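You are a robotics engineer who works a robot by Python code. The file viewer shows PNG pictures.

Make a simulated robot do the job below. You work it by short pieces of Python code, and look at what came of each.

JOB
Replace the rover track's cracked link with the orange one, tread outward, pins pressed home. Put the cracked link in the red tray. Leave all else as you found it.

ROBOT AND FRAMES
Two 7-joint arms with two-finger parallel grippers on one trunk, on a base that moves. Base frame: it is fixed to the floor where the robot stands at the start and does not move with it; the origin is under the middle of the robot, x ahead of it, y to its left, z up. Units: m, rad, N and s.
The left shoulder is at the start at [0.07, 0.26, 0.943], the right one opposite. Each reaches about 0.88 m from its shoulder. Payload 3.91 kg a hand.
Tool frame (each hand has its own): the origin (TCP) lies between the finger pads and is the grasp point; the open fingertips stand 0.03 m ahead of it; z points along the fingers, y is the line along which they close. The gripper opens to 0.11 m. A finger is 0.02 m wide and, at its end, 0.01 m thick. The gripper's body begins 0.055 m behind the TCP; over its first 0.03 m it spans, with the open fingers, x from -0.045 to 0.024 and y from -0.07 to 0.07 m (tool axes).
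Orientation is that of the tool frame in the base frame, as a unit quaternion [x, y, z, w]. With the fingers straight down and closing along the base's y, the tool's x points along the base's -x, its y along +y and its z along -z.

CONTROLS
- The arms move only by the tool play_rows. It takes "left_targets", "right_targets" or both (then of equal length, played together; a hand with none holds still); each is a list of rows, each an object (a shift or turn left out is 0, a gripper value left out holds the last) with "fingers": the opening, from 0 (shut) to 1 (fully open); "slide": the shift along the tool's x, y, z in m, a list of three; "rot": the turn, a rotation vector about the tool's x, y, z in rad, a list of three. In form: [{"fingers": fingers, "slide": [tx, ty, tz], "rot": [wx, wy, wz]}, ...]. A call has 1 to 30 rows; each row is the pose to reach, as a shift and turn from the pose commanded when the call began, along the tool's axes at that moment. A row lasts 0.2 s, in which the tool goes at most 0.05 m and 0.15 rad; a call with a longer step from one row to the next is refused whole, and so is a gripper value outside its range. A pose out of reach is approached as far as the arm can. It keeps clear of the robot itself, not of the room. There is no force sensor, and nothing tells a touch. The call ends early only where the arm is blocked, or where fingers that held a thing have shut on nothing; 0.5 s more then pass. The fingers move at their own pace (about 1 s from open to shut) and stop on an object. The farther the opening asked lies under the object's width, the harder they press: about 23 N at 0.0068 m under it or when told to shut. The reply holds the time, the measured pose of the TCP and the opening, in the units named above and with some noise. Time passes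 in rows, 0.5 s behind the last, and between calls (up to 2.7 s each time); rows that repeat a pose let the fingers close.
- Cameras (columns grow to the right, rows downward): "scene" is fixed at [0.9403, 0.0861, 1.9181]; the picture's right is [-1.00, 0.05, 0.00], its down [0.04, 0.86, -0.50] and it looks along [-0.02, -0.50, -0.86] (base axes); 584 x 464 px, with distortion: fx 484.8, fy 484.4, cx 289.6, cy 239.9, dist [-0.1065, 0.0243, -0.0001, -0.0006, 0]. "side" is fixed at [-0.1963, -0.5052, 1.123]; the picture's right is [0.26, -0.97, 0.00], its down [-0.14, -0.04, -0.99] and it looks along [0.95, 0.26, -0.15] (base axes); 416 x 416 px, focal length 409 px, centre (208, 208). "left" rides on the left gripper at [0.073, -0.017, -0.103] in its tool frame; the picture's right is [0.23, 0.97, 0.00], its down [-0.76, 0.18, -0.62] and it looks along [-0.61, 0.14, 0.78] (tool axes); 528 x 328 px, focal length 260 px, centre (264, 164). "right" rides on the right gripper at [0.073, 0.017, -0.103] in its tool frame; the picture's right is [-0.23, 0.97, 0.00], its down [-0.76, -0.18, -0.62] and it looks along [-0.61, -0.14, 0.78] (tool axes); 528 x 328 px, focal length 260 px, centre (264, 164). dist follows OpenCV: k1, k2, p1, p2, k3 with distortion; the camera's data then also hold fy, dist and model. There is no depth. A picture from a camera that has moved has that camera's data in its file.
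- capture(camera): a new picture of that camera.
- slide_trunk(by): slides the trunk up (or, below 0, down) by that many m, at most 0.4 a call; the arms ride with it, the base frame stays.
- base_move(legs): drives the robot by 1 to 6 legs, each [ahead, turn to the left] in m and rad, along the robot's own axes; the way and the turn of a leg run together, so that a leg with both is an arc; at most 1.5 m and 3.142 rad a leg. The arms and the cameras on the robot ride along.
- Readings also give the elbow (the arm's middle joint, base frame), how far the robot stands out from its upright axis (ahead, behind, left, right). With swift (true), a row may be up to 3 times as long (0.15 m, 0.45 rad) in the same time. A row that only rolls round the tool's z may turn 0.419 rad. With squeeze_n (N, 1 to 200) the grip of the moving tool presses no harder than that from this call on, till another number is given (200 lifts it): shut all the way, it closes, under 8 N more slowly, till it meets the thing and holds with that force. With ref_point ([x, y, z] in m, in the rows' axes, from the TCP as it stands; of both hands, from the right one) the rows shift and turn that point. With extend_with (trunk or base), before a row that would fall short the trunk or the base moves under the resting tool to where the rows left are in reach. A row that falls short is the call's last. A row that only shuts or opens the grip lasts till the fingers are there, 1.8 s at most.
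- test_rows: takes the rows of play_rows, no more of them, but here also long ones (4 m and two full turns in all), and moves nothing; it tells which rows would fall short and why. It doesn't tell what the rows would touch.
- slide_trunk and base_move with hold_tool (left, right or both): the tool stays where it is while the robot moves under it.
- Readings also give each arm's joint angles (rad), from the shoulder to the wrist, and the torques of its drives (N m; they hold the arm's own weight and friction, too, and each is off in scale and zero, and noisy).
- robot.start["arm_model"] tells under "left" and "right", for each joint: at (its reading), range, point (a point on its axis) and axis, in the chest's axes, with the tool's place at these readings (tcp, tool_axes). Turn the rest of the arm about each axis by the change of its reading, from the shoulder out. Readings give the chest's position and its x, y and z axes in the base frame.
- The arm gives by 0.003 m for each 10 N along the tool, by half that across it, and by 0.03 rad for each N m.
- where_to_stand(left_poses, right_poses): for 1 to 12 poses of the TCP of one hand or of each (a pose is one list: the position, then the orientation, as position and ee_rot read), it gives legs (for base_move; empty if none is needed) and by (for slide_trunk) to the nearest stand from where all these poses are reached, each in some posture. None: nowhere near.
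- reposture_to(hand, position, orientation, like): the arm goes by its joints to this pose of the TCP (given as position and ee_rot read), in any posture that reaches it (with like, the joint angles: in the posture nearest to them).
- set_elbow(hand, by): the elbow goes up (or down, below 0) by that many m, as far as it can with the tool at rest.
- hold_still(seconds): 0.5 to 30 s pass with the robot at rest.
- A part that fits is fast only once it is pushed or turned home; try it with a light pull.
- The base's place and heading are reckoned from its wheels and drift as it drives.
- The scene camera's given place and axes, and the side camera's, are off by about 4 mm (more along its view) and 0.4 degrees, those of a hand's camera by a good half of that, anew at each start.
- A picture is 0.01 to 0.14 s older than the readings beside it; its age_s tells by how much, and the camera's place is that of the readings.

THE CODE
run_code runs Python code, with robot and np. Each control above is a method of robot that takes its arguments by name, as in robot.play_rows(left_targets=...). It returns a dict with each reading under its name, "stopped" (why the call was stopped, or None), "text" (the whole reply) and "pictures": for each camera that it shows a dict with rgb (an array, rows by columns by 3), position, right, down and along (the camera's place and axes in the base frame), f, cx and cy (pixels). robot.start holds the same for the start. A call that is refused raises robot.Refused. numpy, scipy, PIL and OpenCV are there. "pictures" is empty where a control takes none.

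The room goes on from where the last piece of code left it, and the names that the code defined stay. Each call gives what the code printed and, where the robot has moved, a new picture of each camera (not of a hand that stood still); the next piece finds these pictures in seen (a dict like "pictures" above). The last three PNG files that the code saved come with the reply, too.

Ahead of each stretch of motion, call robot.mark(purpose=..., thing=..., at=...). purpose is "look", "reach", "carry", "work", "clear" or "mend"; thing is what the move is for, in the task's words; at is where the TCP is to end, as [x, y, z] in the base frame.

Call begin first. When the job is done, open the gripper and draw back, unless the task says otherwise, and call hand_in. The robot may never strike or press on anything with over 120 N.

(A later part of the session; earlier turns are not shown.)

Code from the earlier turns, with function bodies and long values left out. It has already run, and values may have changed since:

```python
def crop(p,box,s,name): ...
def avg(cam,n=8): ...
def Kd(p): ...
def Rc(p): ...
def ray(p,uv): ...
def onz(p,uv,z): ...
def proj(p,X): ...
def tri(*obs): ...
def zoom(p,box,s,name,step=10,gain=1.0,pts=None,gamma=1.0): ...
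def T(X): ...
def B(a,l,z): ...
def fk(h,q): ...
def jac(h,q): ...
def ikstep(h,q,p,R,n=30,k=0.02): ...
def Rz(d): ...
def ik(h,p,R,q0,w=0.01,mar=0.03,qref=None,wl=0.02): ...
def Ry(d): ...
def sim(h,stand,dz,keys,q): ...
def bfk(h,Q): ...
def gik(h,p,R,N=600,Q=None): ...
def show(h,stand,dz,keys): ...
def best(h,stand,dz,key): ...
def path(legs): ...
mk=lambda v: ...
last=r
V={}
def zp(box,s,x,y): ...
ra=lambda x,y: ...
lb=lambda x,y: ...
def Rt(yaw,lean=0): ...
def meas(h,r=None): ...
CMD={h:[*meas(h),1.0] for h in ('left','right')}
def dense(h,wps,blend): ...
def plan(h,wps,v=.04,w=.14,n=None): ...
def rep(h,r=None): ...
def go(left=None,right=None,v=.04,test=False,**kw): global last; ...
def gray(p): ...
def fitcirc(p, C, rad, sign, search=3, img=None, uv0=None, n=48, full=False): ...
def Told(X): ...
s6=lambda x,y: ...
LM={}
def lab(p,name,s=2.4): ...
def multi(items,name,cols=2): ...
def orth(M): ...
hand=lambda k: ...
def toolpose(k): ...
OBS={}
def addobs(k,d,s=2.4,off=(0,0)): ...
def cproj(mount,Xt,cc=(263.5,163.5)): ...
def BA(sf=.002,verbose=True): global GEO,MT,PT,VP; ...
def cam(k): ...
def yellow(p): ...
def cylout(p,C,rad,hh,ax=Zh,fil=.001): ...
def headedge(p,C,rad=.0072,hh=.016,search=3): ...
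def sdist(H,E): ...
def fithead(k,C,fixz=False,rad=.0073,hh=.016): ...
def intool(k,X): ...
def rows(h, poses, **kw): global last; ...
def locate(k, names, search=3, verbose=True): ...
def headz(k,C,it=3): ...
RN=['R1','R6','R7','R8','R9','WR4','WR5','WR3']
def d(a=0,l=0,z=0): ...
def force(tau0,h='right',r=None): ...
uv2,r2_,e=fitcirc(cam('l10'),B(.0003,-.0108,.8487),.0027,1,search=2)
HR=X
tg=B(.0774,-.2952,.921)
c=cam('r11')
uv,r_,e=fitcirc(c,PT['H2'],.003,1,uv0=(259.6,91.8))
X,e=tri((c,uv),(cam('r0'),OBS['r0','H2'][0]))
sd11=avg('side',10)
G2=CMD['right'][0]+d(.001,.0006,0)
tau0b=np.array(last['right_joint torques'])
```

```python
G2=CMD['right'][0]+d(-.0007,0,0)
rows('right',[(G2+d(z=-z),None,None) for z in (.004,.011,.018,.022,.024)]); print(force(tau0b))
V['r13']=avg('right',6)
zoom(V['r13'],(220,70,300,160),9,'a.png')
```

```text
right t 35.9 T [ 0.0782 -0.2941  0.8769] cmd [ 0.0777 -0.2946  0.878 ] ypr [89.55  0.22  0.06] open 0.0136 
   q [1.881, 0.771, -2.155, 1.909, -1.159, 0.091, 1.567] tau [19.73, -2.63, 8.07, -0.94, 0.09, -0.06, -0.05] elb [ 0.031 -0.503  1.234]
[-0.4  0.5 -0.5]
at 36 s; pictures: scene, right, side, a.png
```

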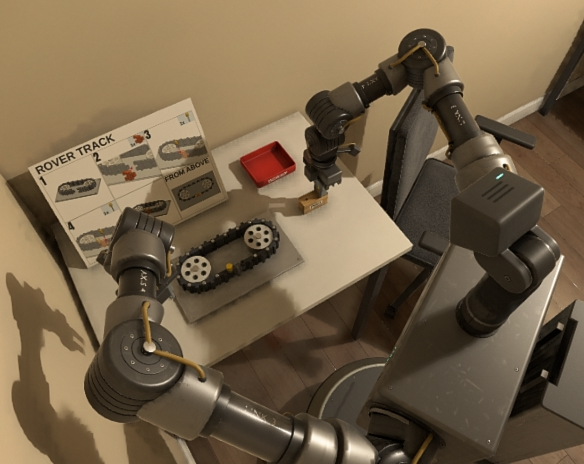

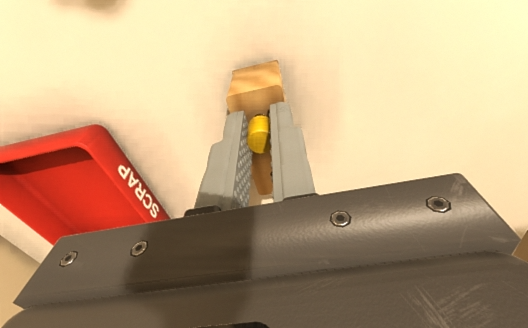

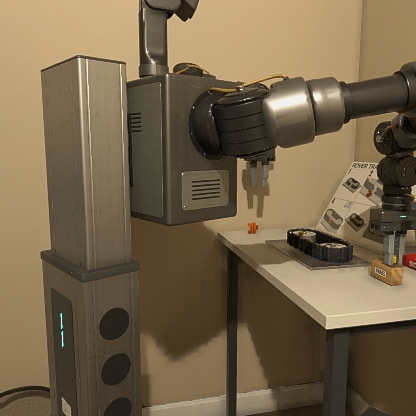

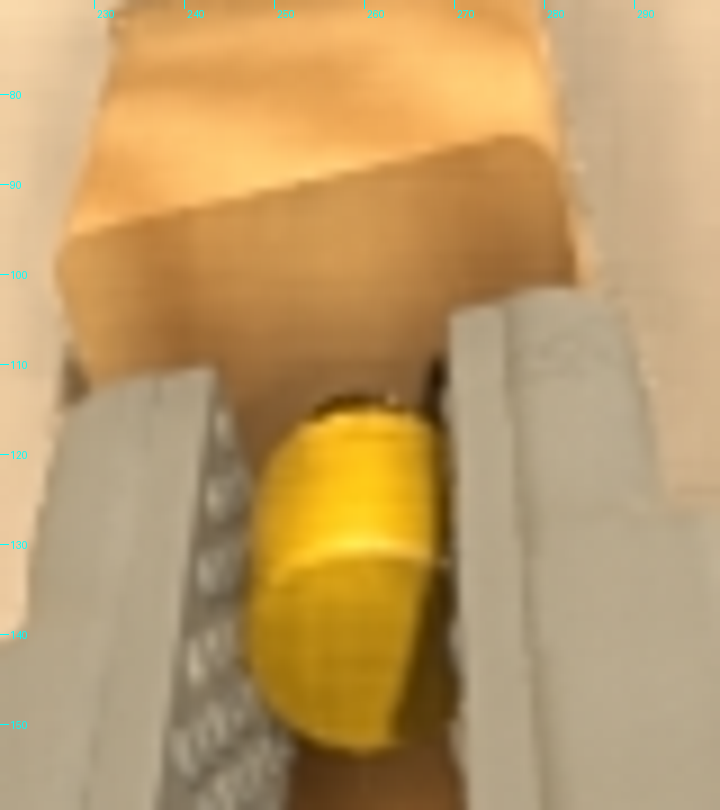

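```python
BLK2=CMD['right'][0].copy()
robot.mark(purpose='clear',thing='right track pin',at=list(BLK2+d(z=.04)))
rows('right',[(None,None,.25)]); V['r14']=avg('right',6); sd14=avg('side',6)
tg=B(.0006,.0250,.8803)
robot.mark(purpose='reach',thing='left track pin',at=list(tg))
go(right=[(BLK2+d(z=.03),None,None,.02),(B(.07,-.26,.922),),(B(.006,0,.92),),(B(.0006,.025,.905),None,None,.02),(tg,None,None,.012)],v=.045)
V['r15']=avg('right',8); V['l15']=avg('left',6)
c=cam('r15'); print({n:np.round(proj(c,PT[n])[0]) for n in RN})
multi([(V['r14'],(220,70,300,170),7),(V['r15'],(220,70,300,170),7,dict(gamma=.7)),(sd14,(370,232,415,277),12)],'a.png')
```

```text
right t 36.7 T [ 0.0785 -0.2941  0.8766] cmd [ 0.0777 -0.2946  0.878 ] ypr [89.55  0.22  0.06] open 0.0274 
   q [1.881, 0.77, -2.157, 1.908, -1.159, 0.091, 1.567] tau [20.2, -2.37, 8.31, -0.63, -0.01, 0.0, -0.02] elb [ 0.031 -0.503  1.234]
right t 39.7 T [0.0011 0.0262 0.8795] cmd [0.0006 0.025  0.8803] ypr [89.55  0.22  0.06] open 0.0274 
   q [1.758, -0.058, -2.023, 1.283, -1.178, 0.309, 1.834] tau [24.58, 1.94, 7.51, -1.85, 0.08, -0.08, -0.02] elb [-0.024 -0.204  1.221]
{'R1': array([222., -27.]), 'R6': array([-44., -70.]), 'R7': array([29., 31.]), 'R8': array([ 80., 102.]), 'R9': array([118., 153.]), 'WR4': array([110., -32.]), 'WR5': array([ 51., -52.]), 'WR3': array([138., -83.])}
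at 40 s; pictures: scene, right, side, a.png
```

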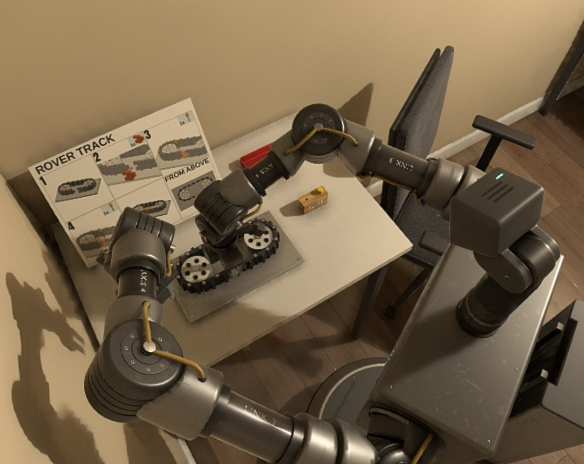

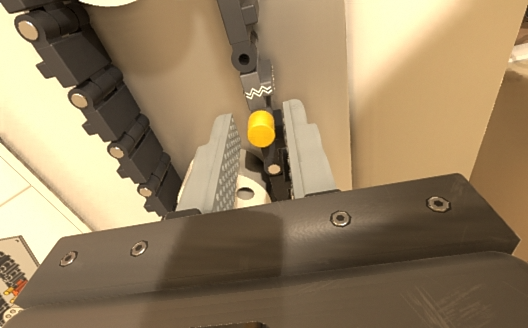

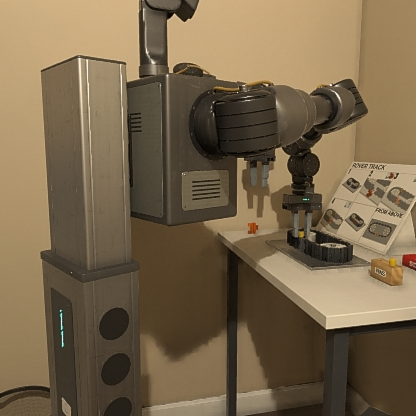

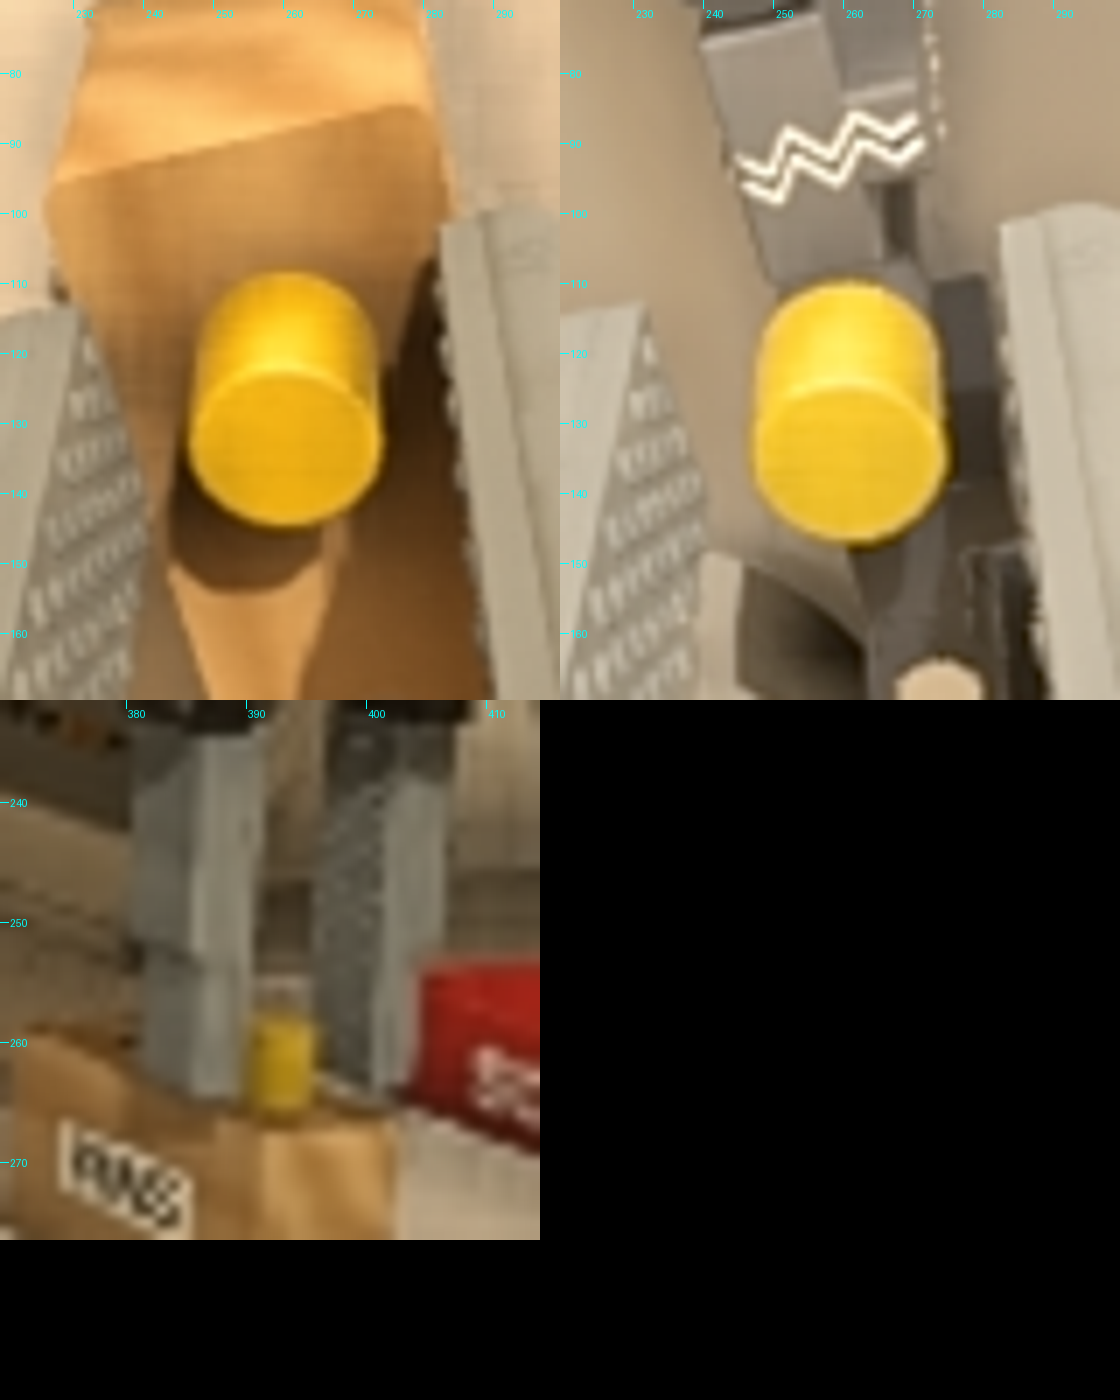

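```python
PT['HR']=HR; LM['HR']=(T(HR),.0027,1)
PT['L7']=PT['R9']+(PT['R9']-PT['R7'])/2
LN=['HR','R7','R8','R9','L1','WL2']
locate('r15',LN)
x,E=fithead('r15',B(.0006,.0251,.8492),True); print(T(x),'in tool',intool('r15',x))
x,E=fithead('r14',B(.078,-.295,.846)); print(T(x),'in tool',intool('r14',x))
print(cproj(MT['right'],np.array([[.0098,-.0068-.0008,.0295],[.0098,.0068+.0008,.0295],[.0098,0,.0295]])))
```

```text
r15 tcp [0.0007 0.0253 0.8795] ypr [89.51  0.1  -0.  ] d [-0.001   0.0005  0.0006] res 1.0
[0.0005 0.0253 0.8492] in tool [-0.0001  0.0002  0.0303]
[ 0.0778 -0.2937  0.8432] in tool [-0.0011 -0.0002  0.034 ]
[[243.0708 109.8585]
 [269.6297 104.0702]
 [256.2501 106.9862]]
at 40 s; pictures: none, as the robot has not moved
```

```python
GL=CMD['right'][0].copy(); tau0c=np.array(last['right_joint torques'])
rows('right',[(None,None,0)]); print(force(tau0c)); tau0c=(tau0c+last['right_joint torques'])/2
V['r16']=avg('right',6)
robot.mark(purpose='work',thing='left track pin',at=list(GL+[0,0,.05]))
rows('right',[(GL+d(z=z),None,None) for z in (.001,.0024,.0038,.0052,.0066,.008)]); print(force(tau0c))
V['r17']=avg('right',6); V['l17']=avg('left',6); locate('r17',['HR','R7','R8','R9'])
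multi([(V['r16'],(220,90,300,170),7),(V['r17'],(220,90,300,170),7),(V['l15'],(400,55,480,125),7),(V['l17'],(400,55,480,125),7)],'a.png')
```

```text
right t 40.5 T [0.0013 0.0248 0.8789] cmd [0.0006 0.025  0.8803] ypr [89.55  0.22  0.06] open 0.0137 
   q [1.758, -0.056, -2.021, 1.288, -1.178, 0.305, 1.838] tau [24.49, 1.82, 7.49, -1.63, -0.03, 0.19, -0.01] elb [-0.022 -0.2    1.222]
[-0.8 -0.7  0.3]
right t 42.1 T [-0.0001  0.0247  0.8868] cmd [0.0006 0.025  0.8883] ypr [89.55  0.3   0.2 ] open 0.0137 
   q [1.77, -0.056, -2.014, 1.286, -1.189, 0.319, 1.833] tau [28.68, 3.17, 8.97, -2.99, 0.09, -0.25, -0.06] elb [-0.022 -0.204  1.224]
[1.4 0.6 7.7]
r17 tcp [0.0007 0.0249 0.8866] ypr [89.55  0.23  0.18] d [ 0.0008 -0.     -0.0001] res 0.4
at 42 s; pictures: scene, right, side, a.png
```

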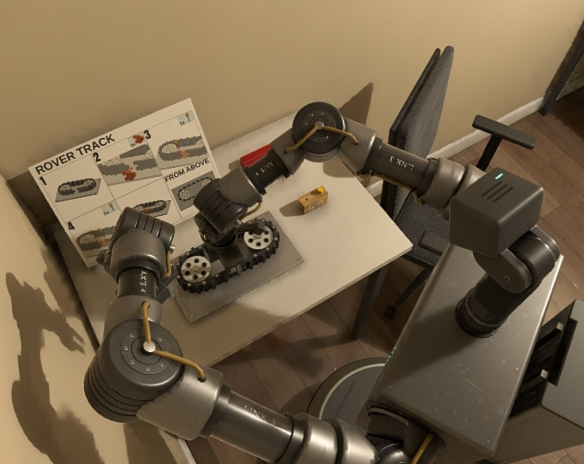

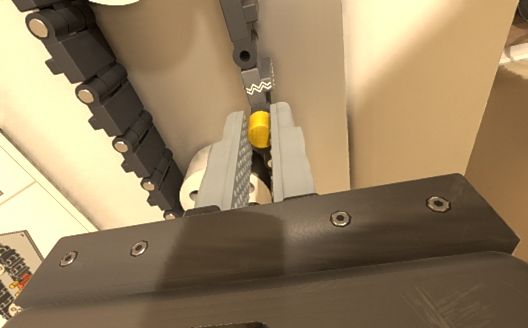

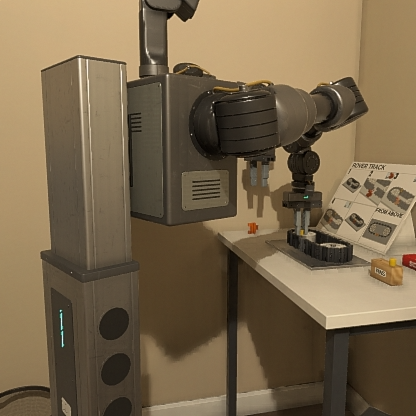

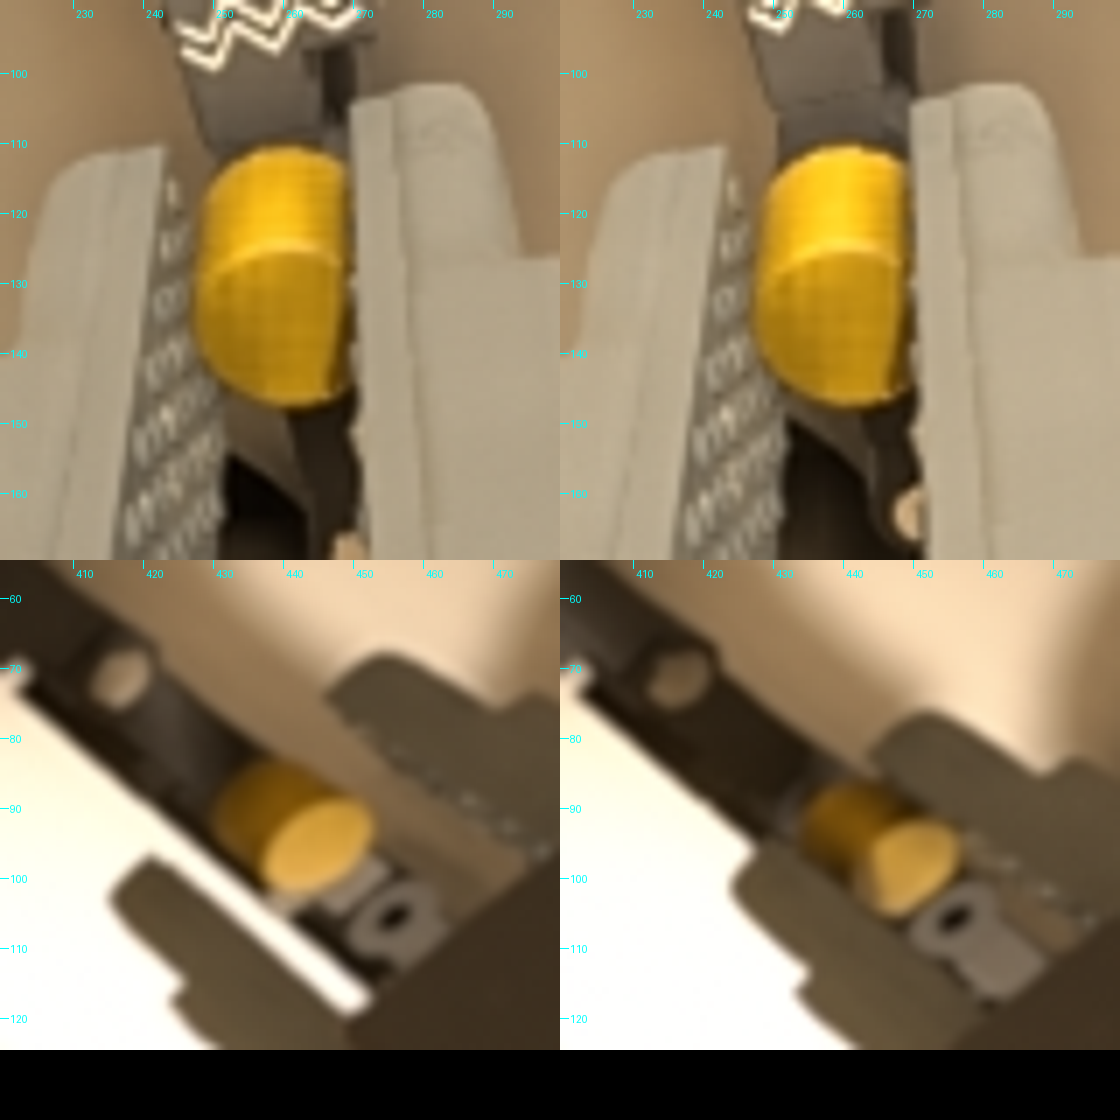

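```python
rows('right',[(GL+d(z=z),None,None) for z in (.010,.012,.014,.016,.0185,.022,.027,.033,.040,.045,.047)]); print(force(tau0c))
V['r18']=avg('right',10); V['l18']=avg('left',8); locate('r18',['HR','R7','R8','R9'])
multi([(V['r18'],(225,30,295,130),9,dict(gamma=.6)),(V['l18'],(410,60,490,150),8,dict(gamma=.6))],'a.png')
```

```text
right t 44.7 T [0.0008 0.0248 0.9271] cmd [0.0006 0.025  0.9273] ypr [89.55  0.11  0.03] open 0.0137 
   q [1.847, -0.047, -1.993, 1.314, -1.218, 0.375, 1.843] tau [24.68, 2.73, 7.51, -2.78, -0.08, 0.07, -0.08] elb [-0.025 -0.209  1.255]
[ 1.  -0.2  1.8]
r18 tcp [0.0001 0.0246 0.9271] ypr [89.49  0.21 -0.09] d [0.0006 0.0007 0.0005] res 0.5
at 45 s; pictures: scene, right, side, a.png
```

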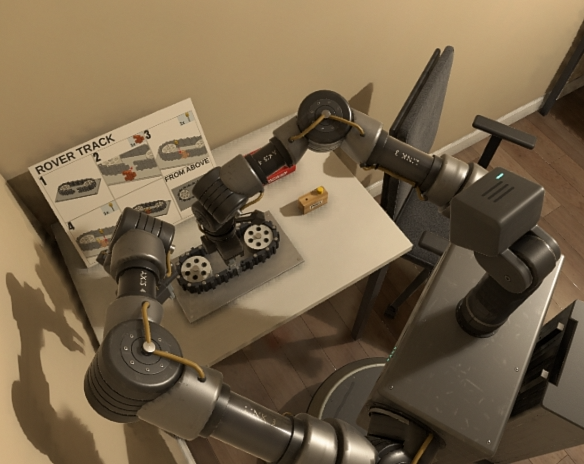

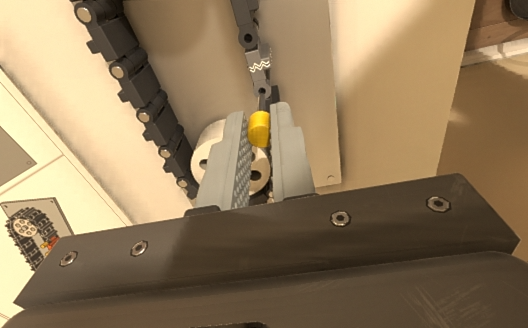

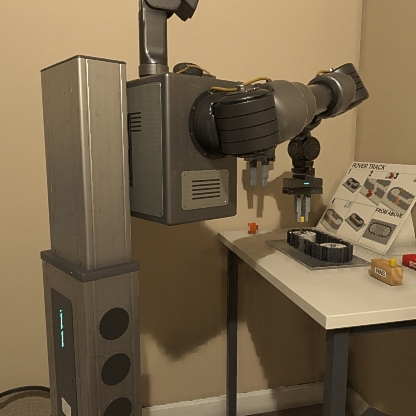

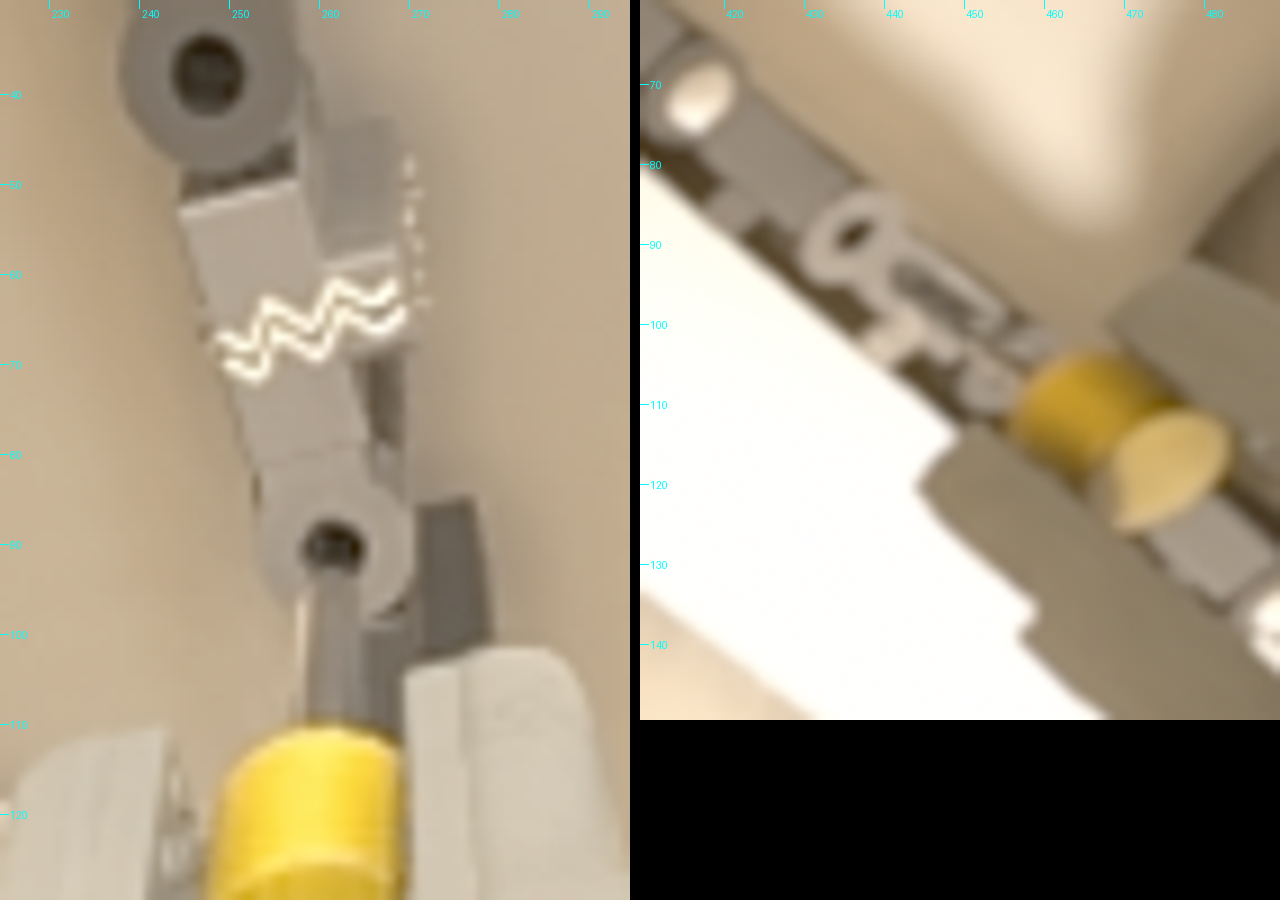

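```python
c=cam('r18'); uv,r_,e=fitcirc(c,B(.0006,.025,.8484),.0027,1); print('hole L',uv,r_,e,T(onz(c,uv,.8484)))
tg=BLK2+d(.0003,.044,0); tg[2]=.922
robot.mark(purpose='carry',thing='left track pin',at=list(BLK2+d(.0003,.044,0)))
go(right=[(B(.012,-.015,.937),),(B(.07,-.225,.935),),(tg,None,None,.02)],v=.04)
V['r19']=avg('right',10)
c=cam('r19'); uv,r_,e=fitcirc(c,B(.078,-.251,.8445),.0033,1); print(uv,r_,e)
X,e=tri((c,uv),(cam('r0'),OBS['r0','H1'][0])); print(T(X),e,'tool',intool('r19',X),T(toolpose('r19')[0]),intool('r19',onz(c,uv,.8445)))
zoom(V['r19'],(220,20,300,130),9,'a.png',pts=[uv])
```

```text
hole L [261.6137  90.5878] 0.0025308802391528114 0.30481523723740583 [0.0002 0.0261 0.8484]
right t 47.1 T [ 0.0775 -0.2509  0.9213] cmd [ 0.078  -0.2506  0.922 ] ypr [89.55  0.11  0.03] open 0.0137 
   q [1.941, 0.67, -2.093, 1.871, -1.218, 0.192, 1.634] tau [21.56, -2.65, 8.44, -1.45, -0.08, 0.02, 0.01] elb [ 0.029 -0.47   1.261]
[260.507   89.7564] 0.003266091470271182 0.2171138239030443
[ 0.0781 -0.2514  0.8433] [0.0005, 0.0005] tool [-0.0008 -0.001   0.0778] [ 0.077  -0.252   0.9211] [-0.0001 -0.0004  0.0766]
at 47 s; pictures: scene, right, side, a.png
```

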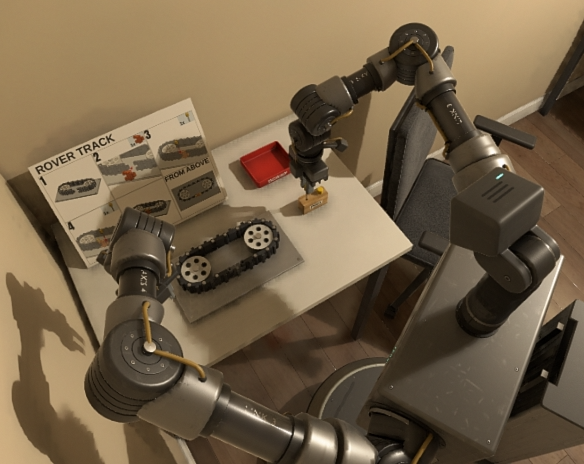

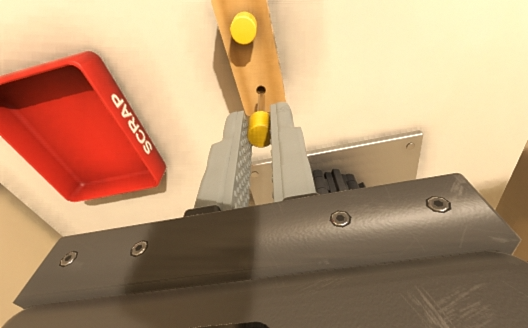

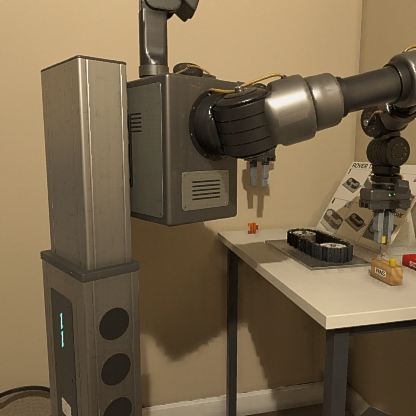

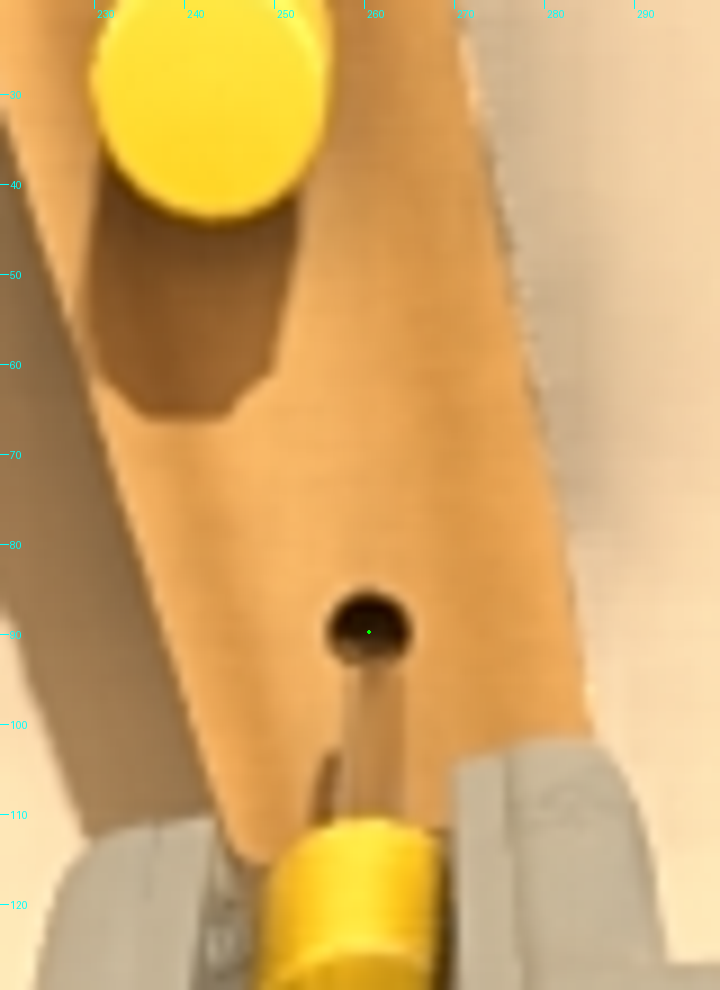

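```python
G2=CMD['right'][0]+d(.0001,.0002,0); tau0b=np.array(last['right_joint torques'])
rows('right',[(G2+d(z=-z),None,None) for z in (.003,.007,.011,.016)]); Fz=force(tau0b); print(Fz)
V['r20']=avg('right',6)
if abs(Fz[2])<4:
    rows('right',[(G2+d(z=-z),None,None) for z in (.022,.031,.039,.0435)]); print(force(tau0b))
V['r21']=avg('right',6)
multi([(V['r20'],(220,70,300,160),7),(V['r21'],(220,70,300,160),7)],'a.png')
# geometry of the cracked link from the earlier close view
c=cam('r18'); z9=lambda x,y:zp((225,30),9,x,y)
for n,xy in dict(inner_r=(180,210),outer_r=(297,180),rib_r=(396,252),rib_root=(320,266),rib_l=(412,342),inner_l=(258,468),outer_l=(368,441)).items(): print(n,T(onz(c,z9(*xy),.8484)))
print(T(onz(c,z9(392,115),.8088)))
```

```text
right t 48.6 T [ 0.0777 -0.2496  0.9054] cmd [ 0.0781 -0.2504  0.906 ] ypr [89.55  0.11  0.03] open 0.0137 
   q [1.906, 0.667, -2.096, 1.862, -1.201, 0.162, 1.632] tau [21.7, -1.51, 8.53, -1.34, 0.11, 0.09, -0.07] elb [ 0.029 -0.464  1.251]
[-0.3  0.4 -0.2]
right t 49.8 T [ 0.0774 -0.2505  0.8782] cmd [ 0.0781 -0.2504  0.8785] ypr [89.55  0.22  0.06] open 0.0137 
   q [1.845, 0.665, -2.105, 1.845, -1.171, 0.113, 1.62] tau [21.78, -0.98, 8.52, -0.58, 0.12, -0.1, -0.01] elb [ 0.036 -0.468  1.234]
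[-0.5  0.4 -0.4]
inner_r [ 0.0049 -0.0022  0.8484]
outer_r [-0.0041 -0.0021  0.8484]
rib_r [-0.01    0.0046  0.8484]
rib_root [-0.0042  0.0042  0.8484]
rib_l [-0.0096  0.0114  0.8484]
inner_l [0.0044 0.0181 0.8484]
outer_l [-0.0046  0.018   0.8484]
[-0.0101  0.0044  0.8088]
at 50 s; pictures: scene, right, side, a.png
```

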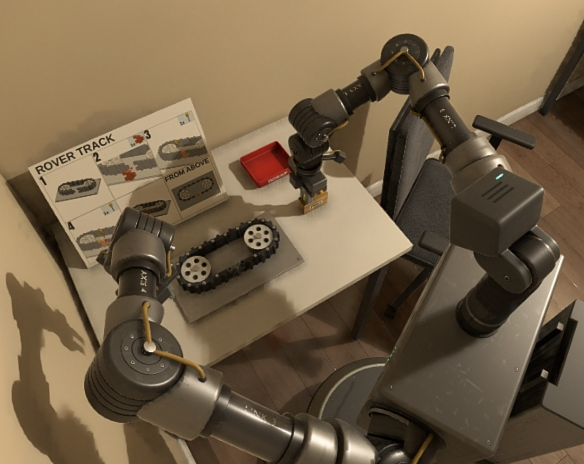

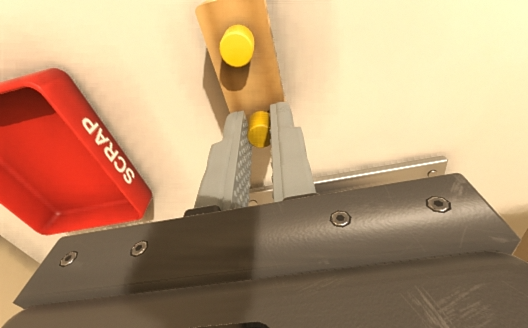

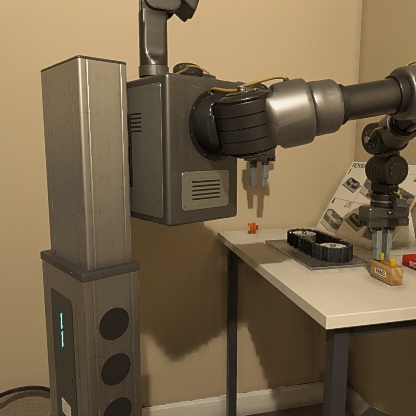

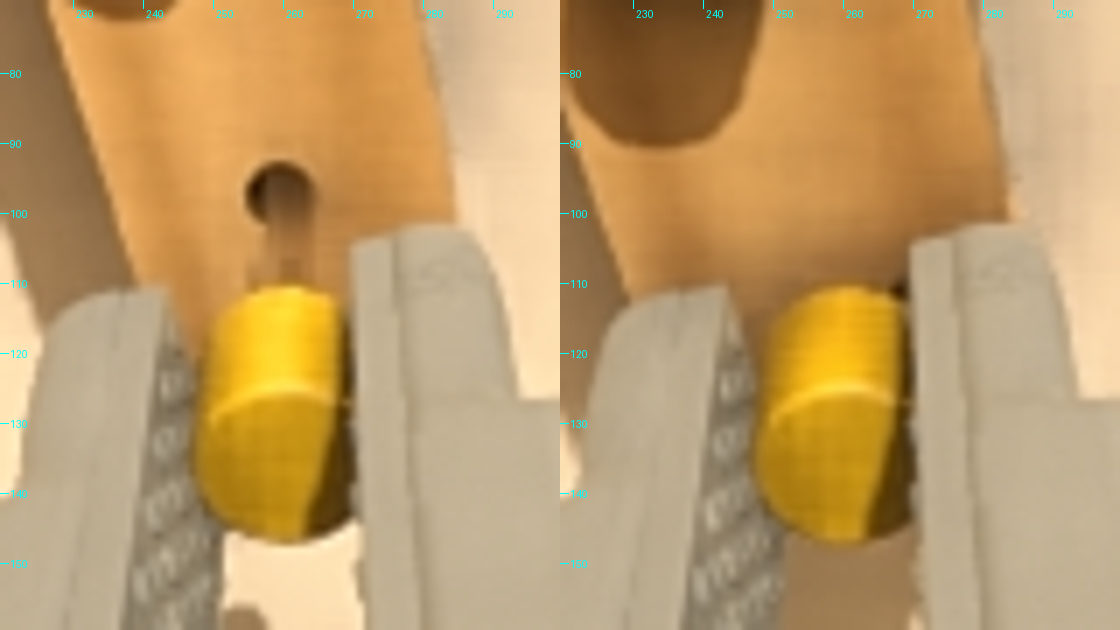

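```python
BLK1=CMD['right'][0].copy()
robot.mark(purpose='clear',thing='left track pin',at=list(BLK1+d(z=.03)))
rows('right',[(None,None,.27)]); V['r22']=avg('right',8)
tg=B(-.0026,.008,.869)
robot.mark(purpose='reach',thing='cracked link',at=list(tg))
go(right=[(BLK1+d(z=.024),None,None,.02),(B(.068,-.215,.91),),(B(.003,-.015,.905),),(B(-.0026,.008,.89),None,None,.02),(tg,None,None,.012)],v=.045)
V['r23']=avg('right',8); V['l23']=avg('left',6)
locate('r23',['HR','R7','R8','R9'])
multi([(V['r23'],(200,50,320,200),6,dict(gamma=.7)),(V['l23'],(400,55,480,135),7,dict(gamma=.7))],'a.png')
```

```text
right t 50.3 T [ 0.0777 -0.2504  0.8779] cmd [ 0.0781 -0.2504  0.8785] ypr [89.55  0.22  0.06] open 0.0294 
   q [1.843, 0.665, -2.105, 1.843, -1.169, 0.113, 1.618] tau [21.29, -1.68, 8.31, -0.82, -0.01, 0.01, -0.05] elb [ 0.037 -0.466  1.234]
right t 52.9 T [-0.0029  0.0092  0.8681] cmd [-0.0026  0.008   0.869 ] ypr [89.55  0.22  0.06] open 0.0294 
   q [1.74, -0.01, -2.011, 1.365, -1.173, 0.257, 1.864] tau [24.37, 2.18, 7.75, -1.48, 0.09, -0.07, 0.0] elb [-0.012 -0.218  1.213]
r23 tcp [-0.003   0.0083  0.8688] ypr [89.56  0.21  0.01] d [-0.0009 -0.0001  0.0012] res 0.6
at 53 s; pictures: scene, right, side, a.png
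```

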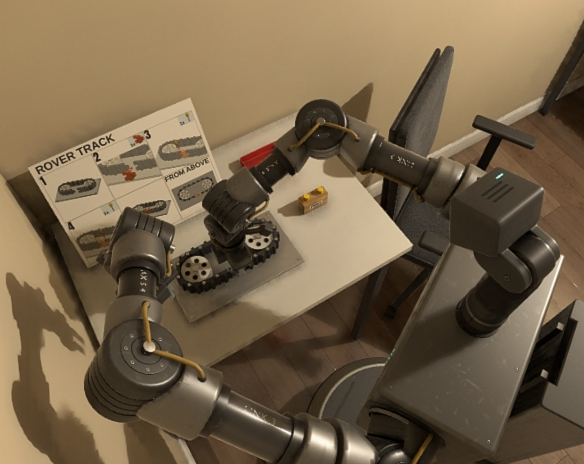

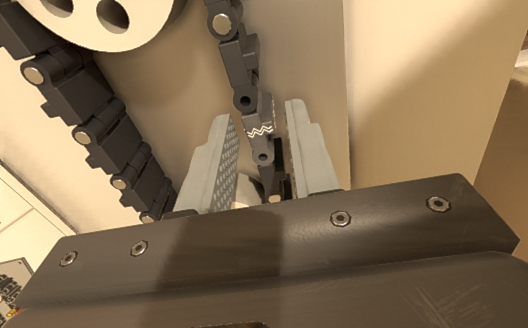

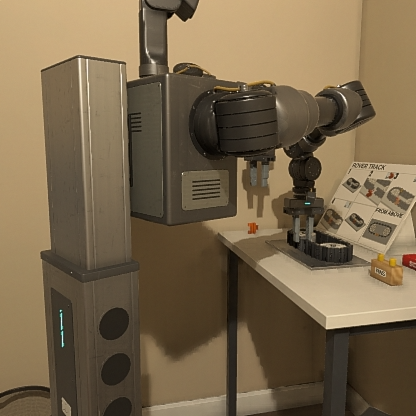

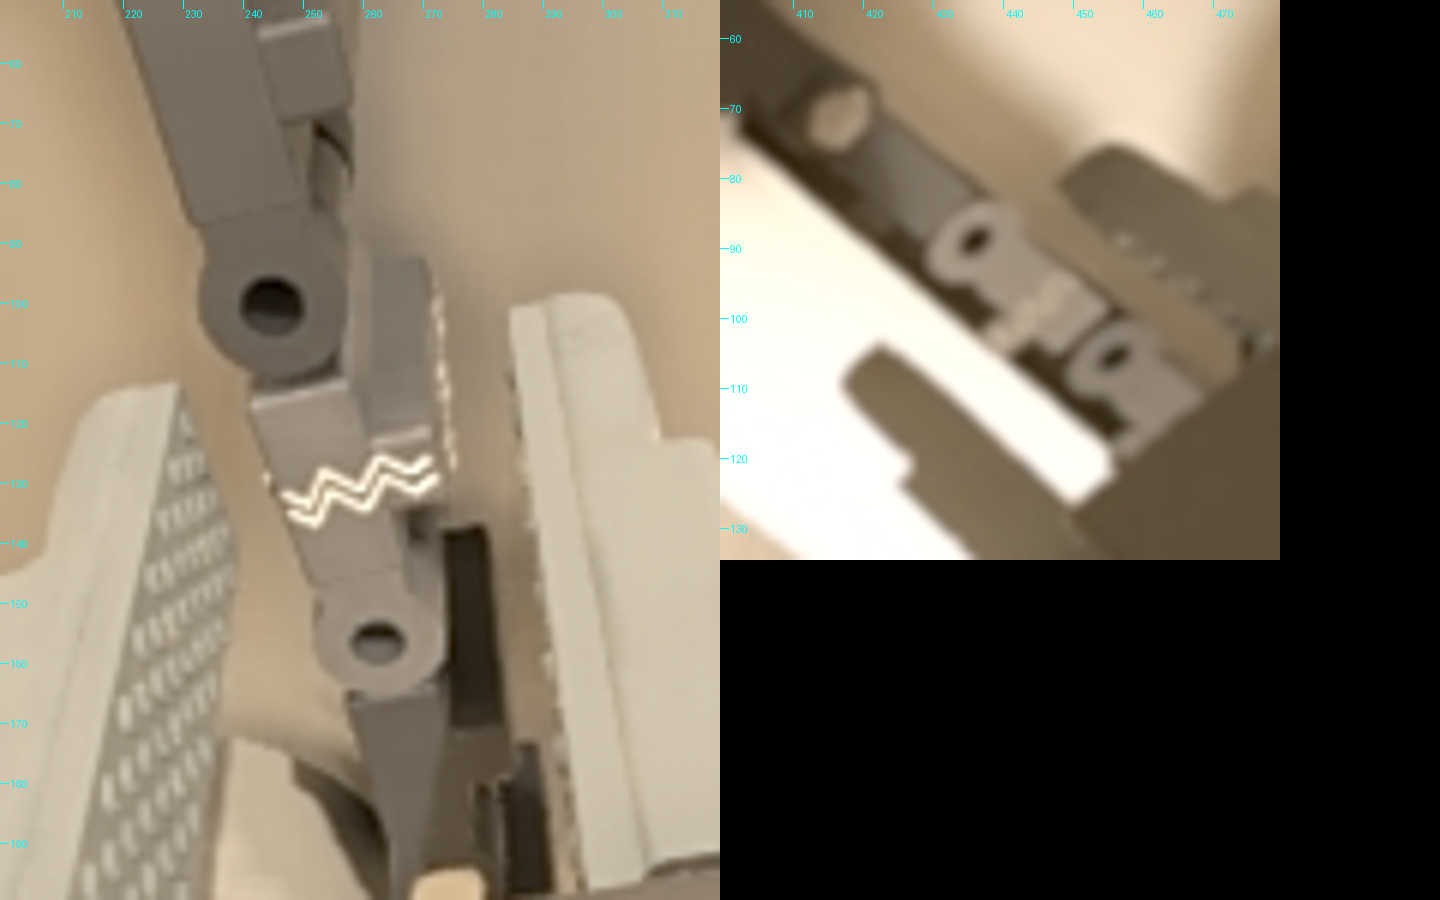

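```python
c=cam('r23'); uv,r_,e=fitcirc(c,B(.0004,.0255,.8484),.0027,1); print('hole L',uv,r_,e,T(onz(c,uv,.8484)))
GC=CMD['right'][0].copy(); ty=CMD['right'][1][:,1]; tau0c=np.array(last['right_joint torques'])
rows('right',[(None,None,0)]); print(force(tau0c)); V['r24']=avg('right',6)
robot.mark(purpose='work',thing='cracked link',at=list(GC+ty*.02))
rows('right',[(GC+ty*s+d(z=.0002),None,None) for s in (.0015,.004,.007,.011,.016,.02)]); print(force(tau0c))
V['r25']=avg('right',8); V['l25']=avg('left',8)
multi([(V['r24'],(200,50,320,200),5,dict(gamma=.7)),(V['r25'],(180,50,300,200),5,dict(gamma=.7)),(V['l25'],(400,55,480,135),7,dict(gamma=.7))],'a.png',3)
```

```text
hole L [262.5566 156.8965] 0.002708016172828832 0.0526561128405558 [0.0002 0.0262 0.8484]
right t 53.7 T [-0.0029  0.0095  0.8681] cmd [-0.0026  0.008   0.869 ] ypr [89.55  0.22  0.06] open 0.0149 
   q [1.74, -0.01, -2.011, 1.365, -1.173, 0.257, 1.862] tau [24.57, 1.61, 7.79, -1.48, 0.01, -0.01, -0.02] elb [-0.012 -0.218  1.213]
[-0.2 -0.3  0.5]
right t 55.3 T [-0.0236  0.0082  0.8691] cmd [-0.0226  0.0082  0.8692] ypr [89.55  0.11  0.03] open 0.0149 
   q [1.738, -0.012, -1.984, 1.429, -1.185, 0.225, 1.925] tau [23.57, 1.46, 8.21, -1.35, -0.03, 0.02, 0.0] elb [-0.015 -0.216  1.211]
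[-0.7 -0.3  0.9]
at 55 s; pictures: scene, right, side, a.png
```

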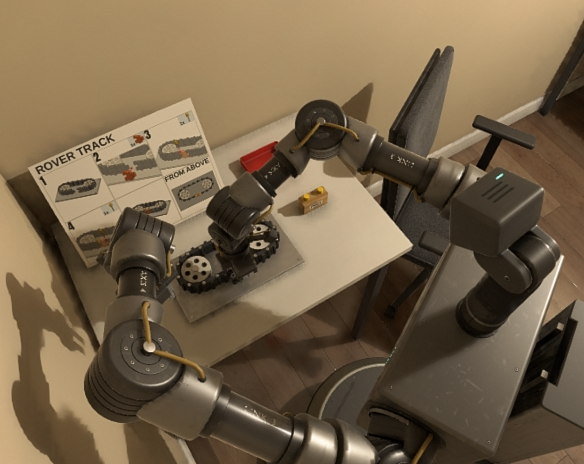

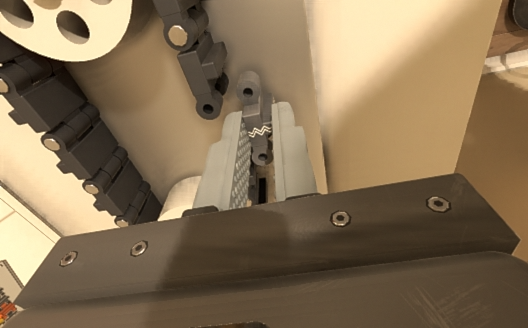

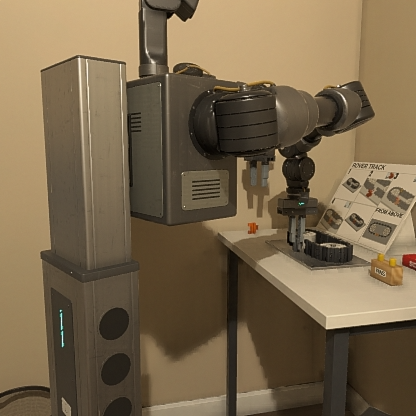

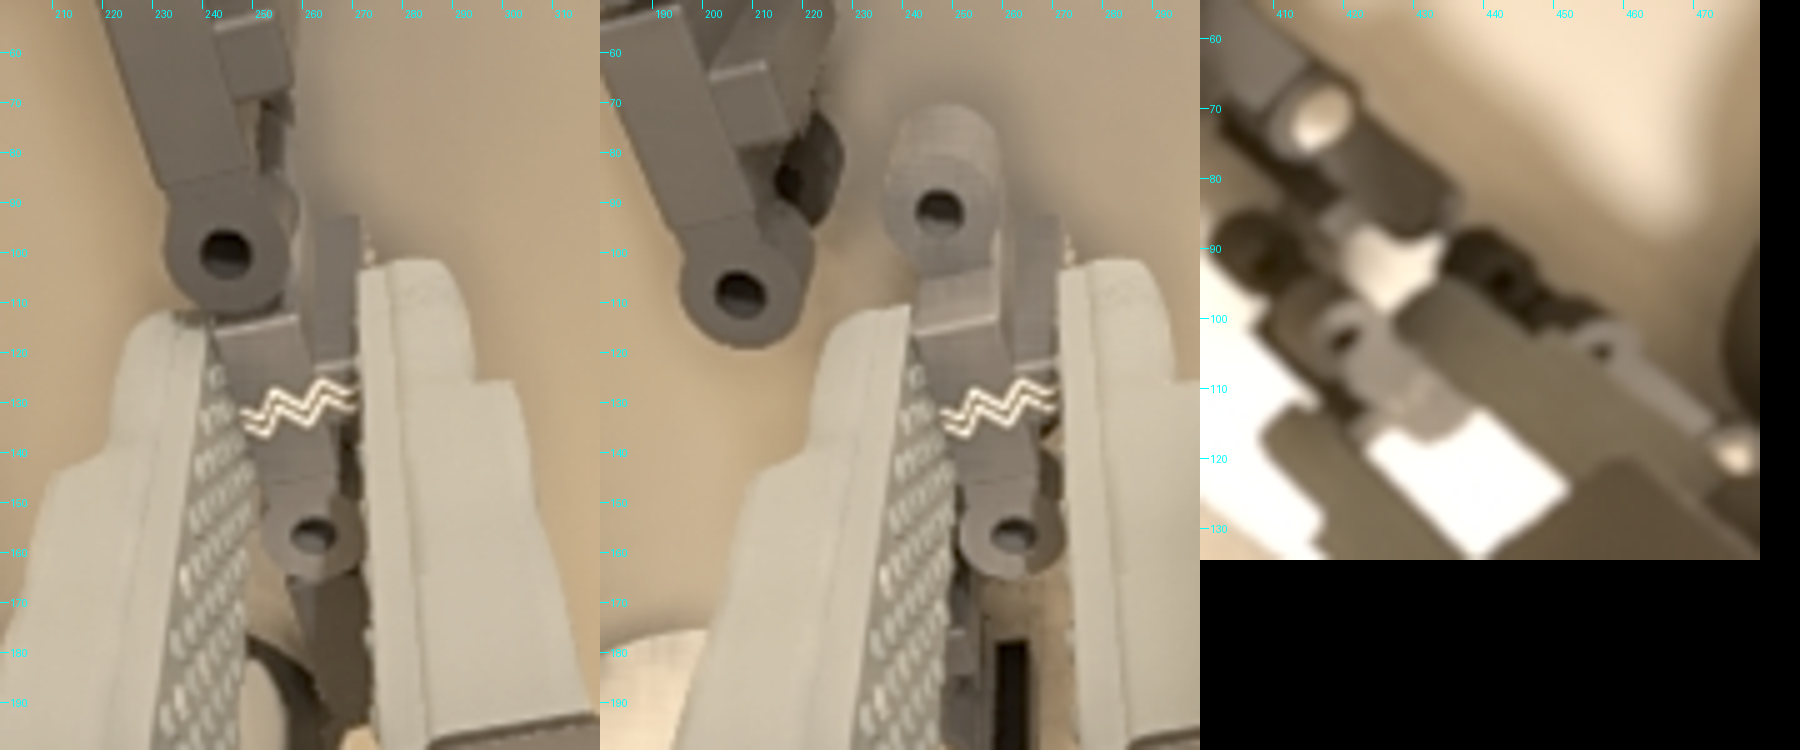

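```python
X,e=tri((cam('r19'),(93,50.5)),(cam('r11'),(122,101.5))); print(T(X),e)
X,e=tri((cam('r19'),(77,200)),(cam('r11'),(96,228))); print(T(X),e)
print([T(onz(cam('r11'),u,.832)) for u in [(122,101.5),(5,142),(96,228)]])
p=CMD['right'][0]
W=[(p+d(-.002,0,.02),None,None,.02),(p+d(-.002,-.002,.058),),(B(.02,-.035,.94),),(B(.225,-.21,.935),),(B(.25,-.233,.91),)]
go(right=W,v=.045,test=True)
robot.mark(purpose='carry',thing='cracked link',at=list(B(.25,-.233,.868)))
go(right=W,v=.045)
V['r26']=avg('right',8); V['l26']=avg('left',10)
zoom(V['l26'],(400,55,490,135),11,'a.png',gamma=.7); zoom(V['r26'],(140,0,400,200),4.5,'b.png')
```

```text
[ 0.2041 -0.2999  0.8057] [0.0003, 0.0003]
[ 0.3126 -0.1674  0.8233] [0.0023, 0.0023]
[array([ 0.1866, -0.3082,  0.832 ]), array([ 0.3077, -0.2985,  0.832 ]), array([ 0.3051, -0.1749,  0.832 ])]
12 every row is in reach
right t 58.1 T [ 0.2509 -0.2307  0.9092] cmd [ 0.25  -0.233  0.91 ] ypr [89.55  0.22  0.06] open 0.0149 
   q [1.805, 0.351, -2.347, 0.88, -1.147, 0.6, 1.045] tau [27.7, -0.2, 5.43, -3.69, -0.01, -0.08, 0.02] elb [ 0.038 -0.353  1.225]
at 58 s; pictures: scene, right, side, a.png, b.png
```

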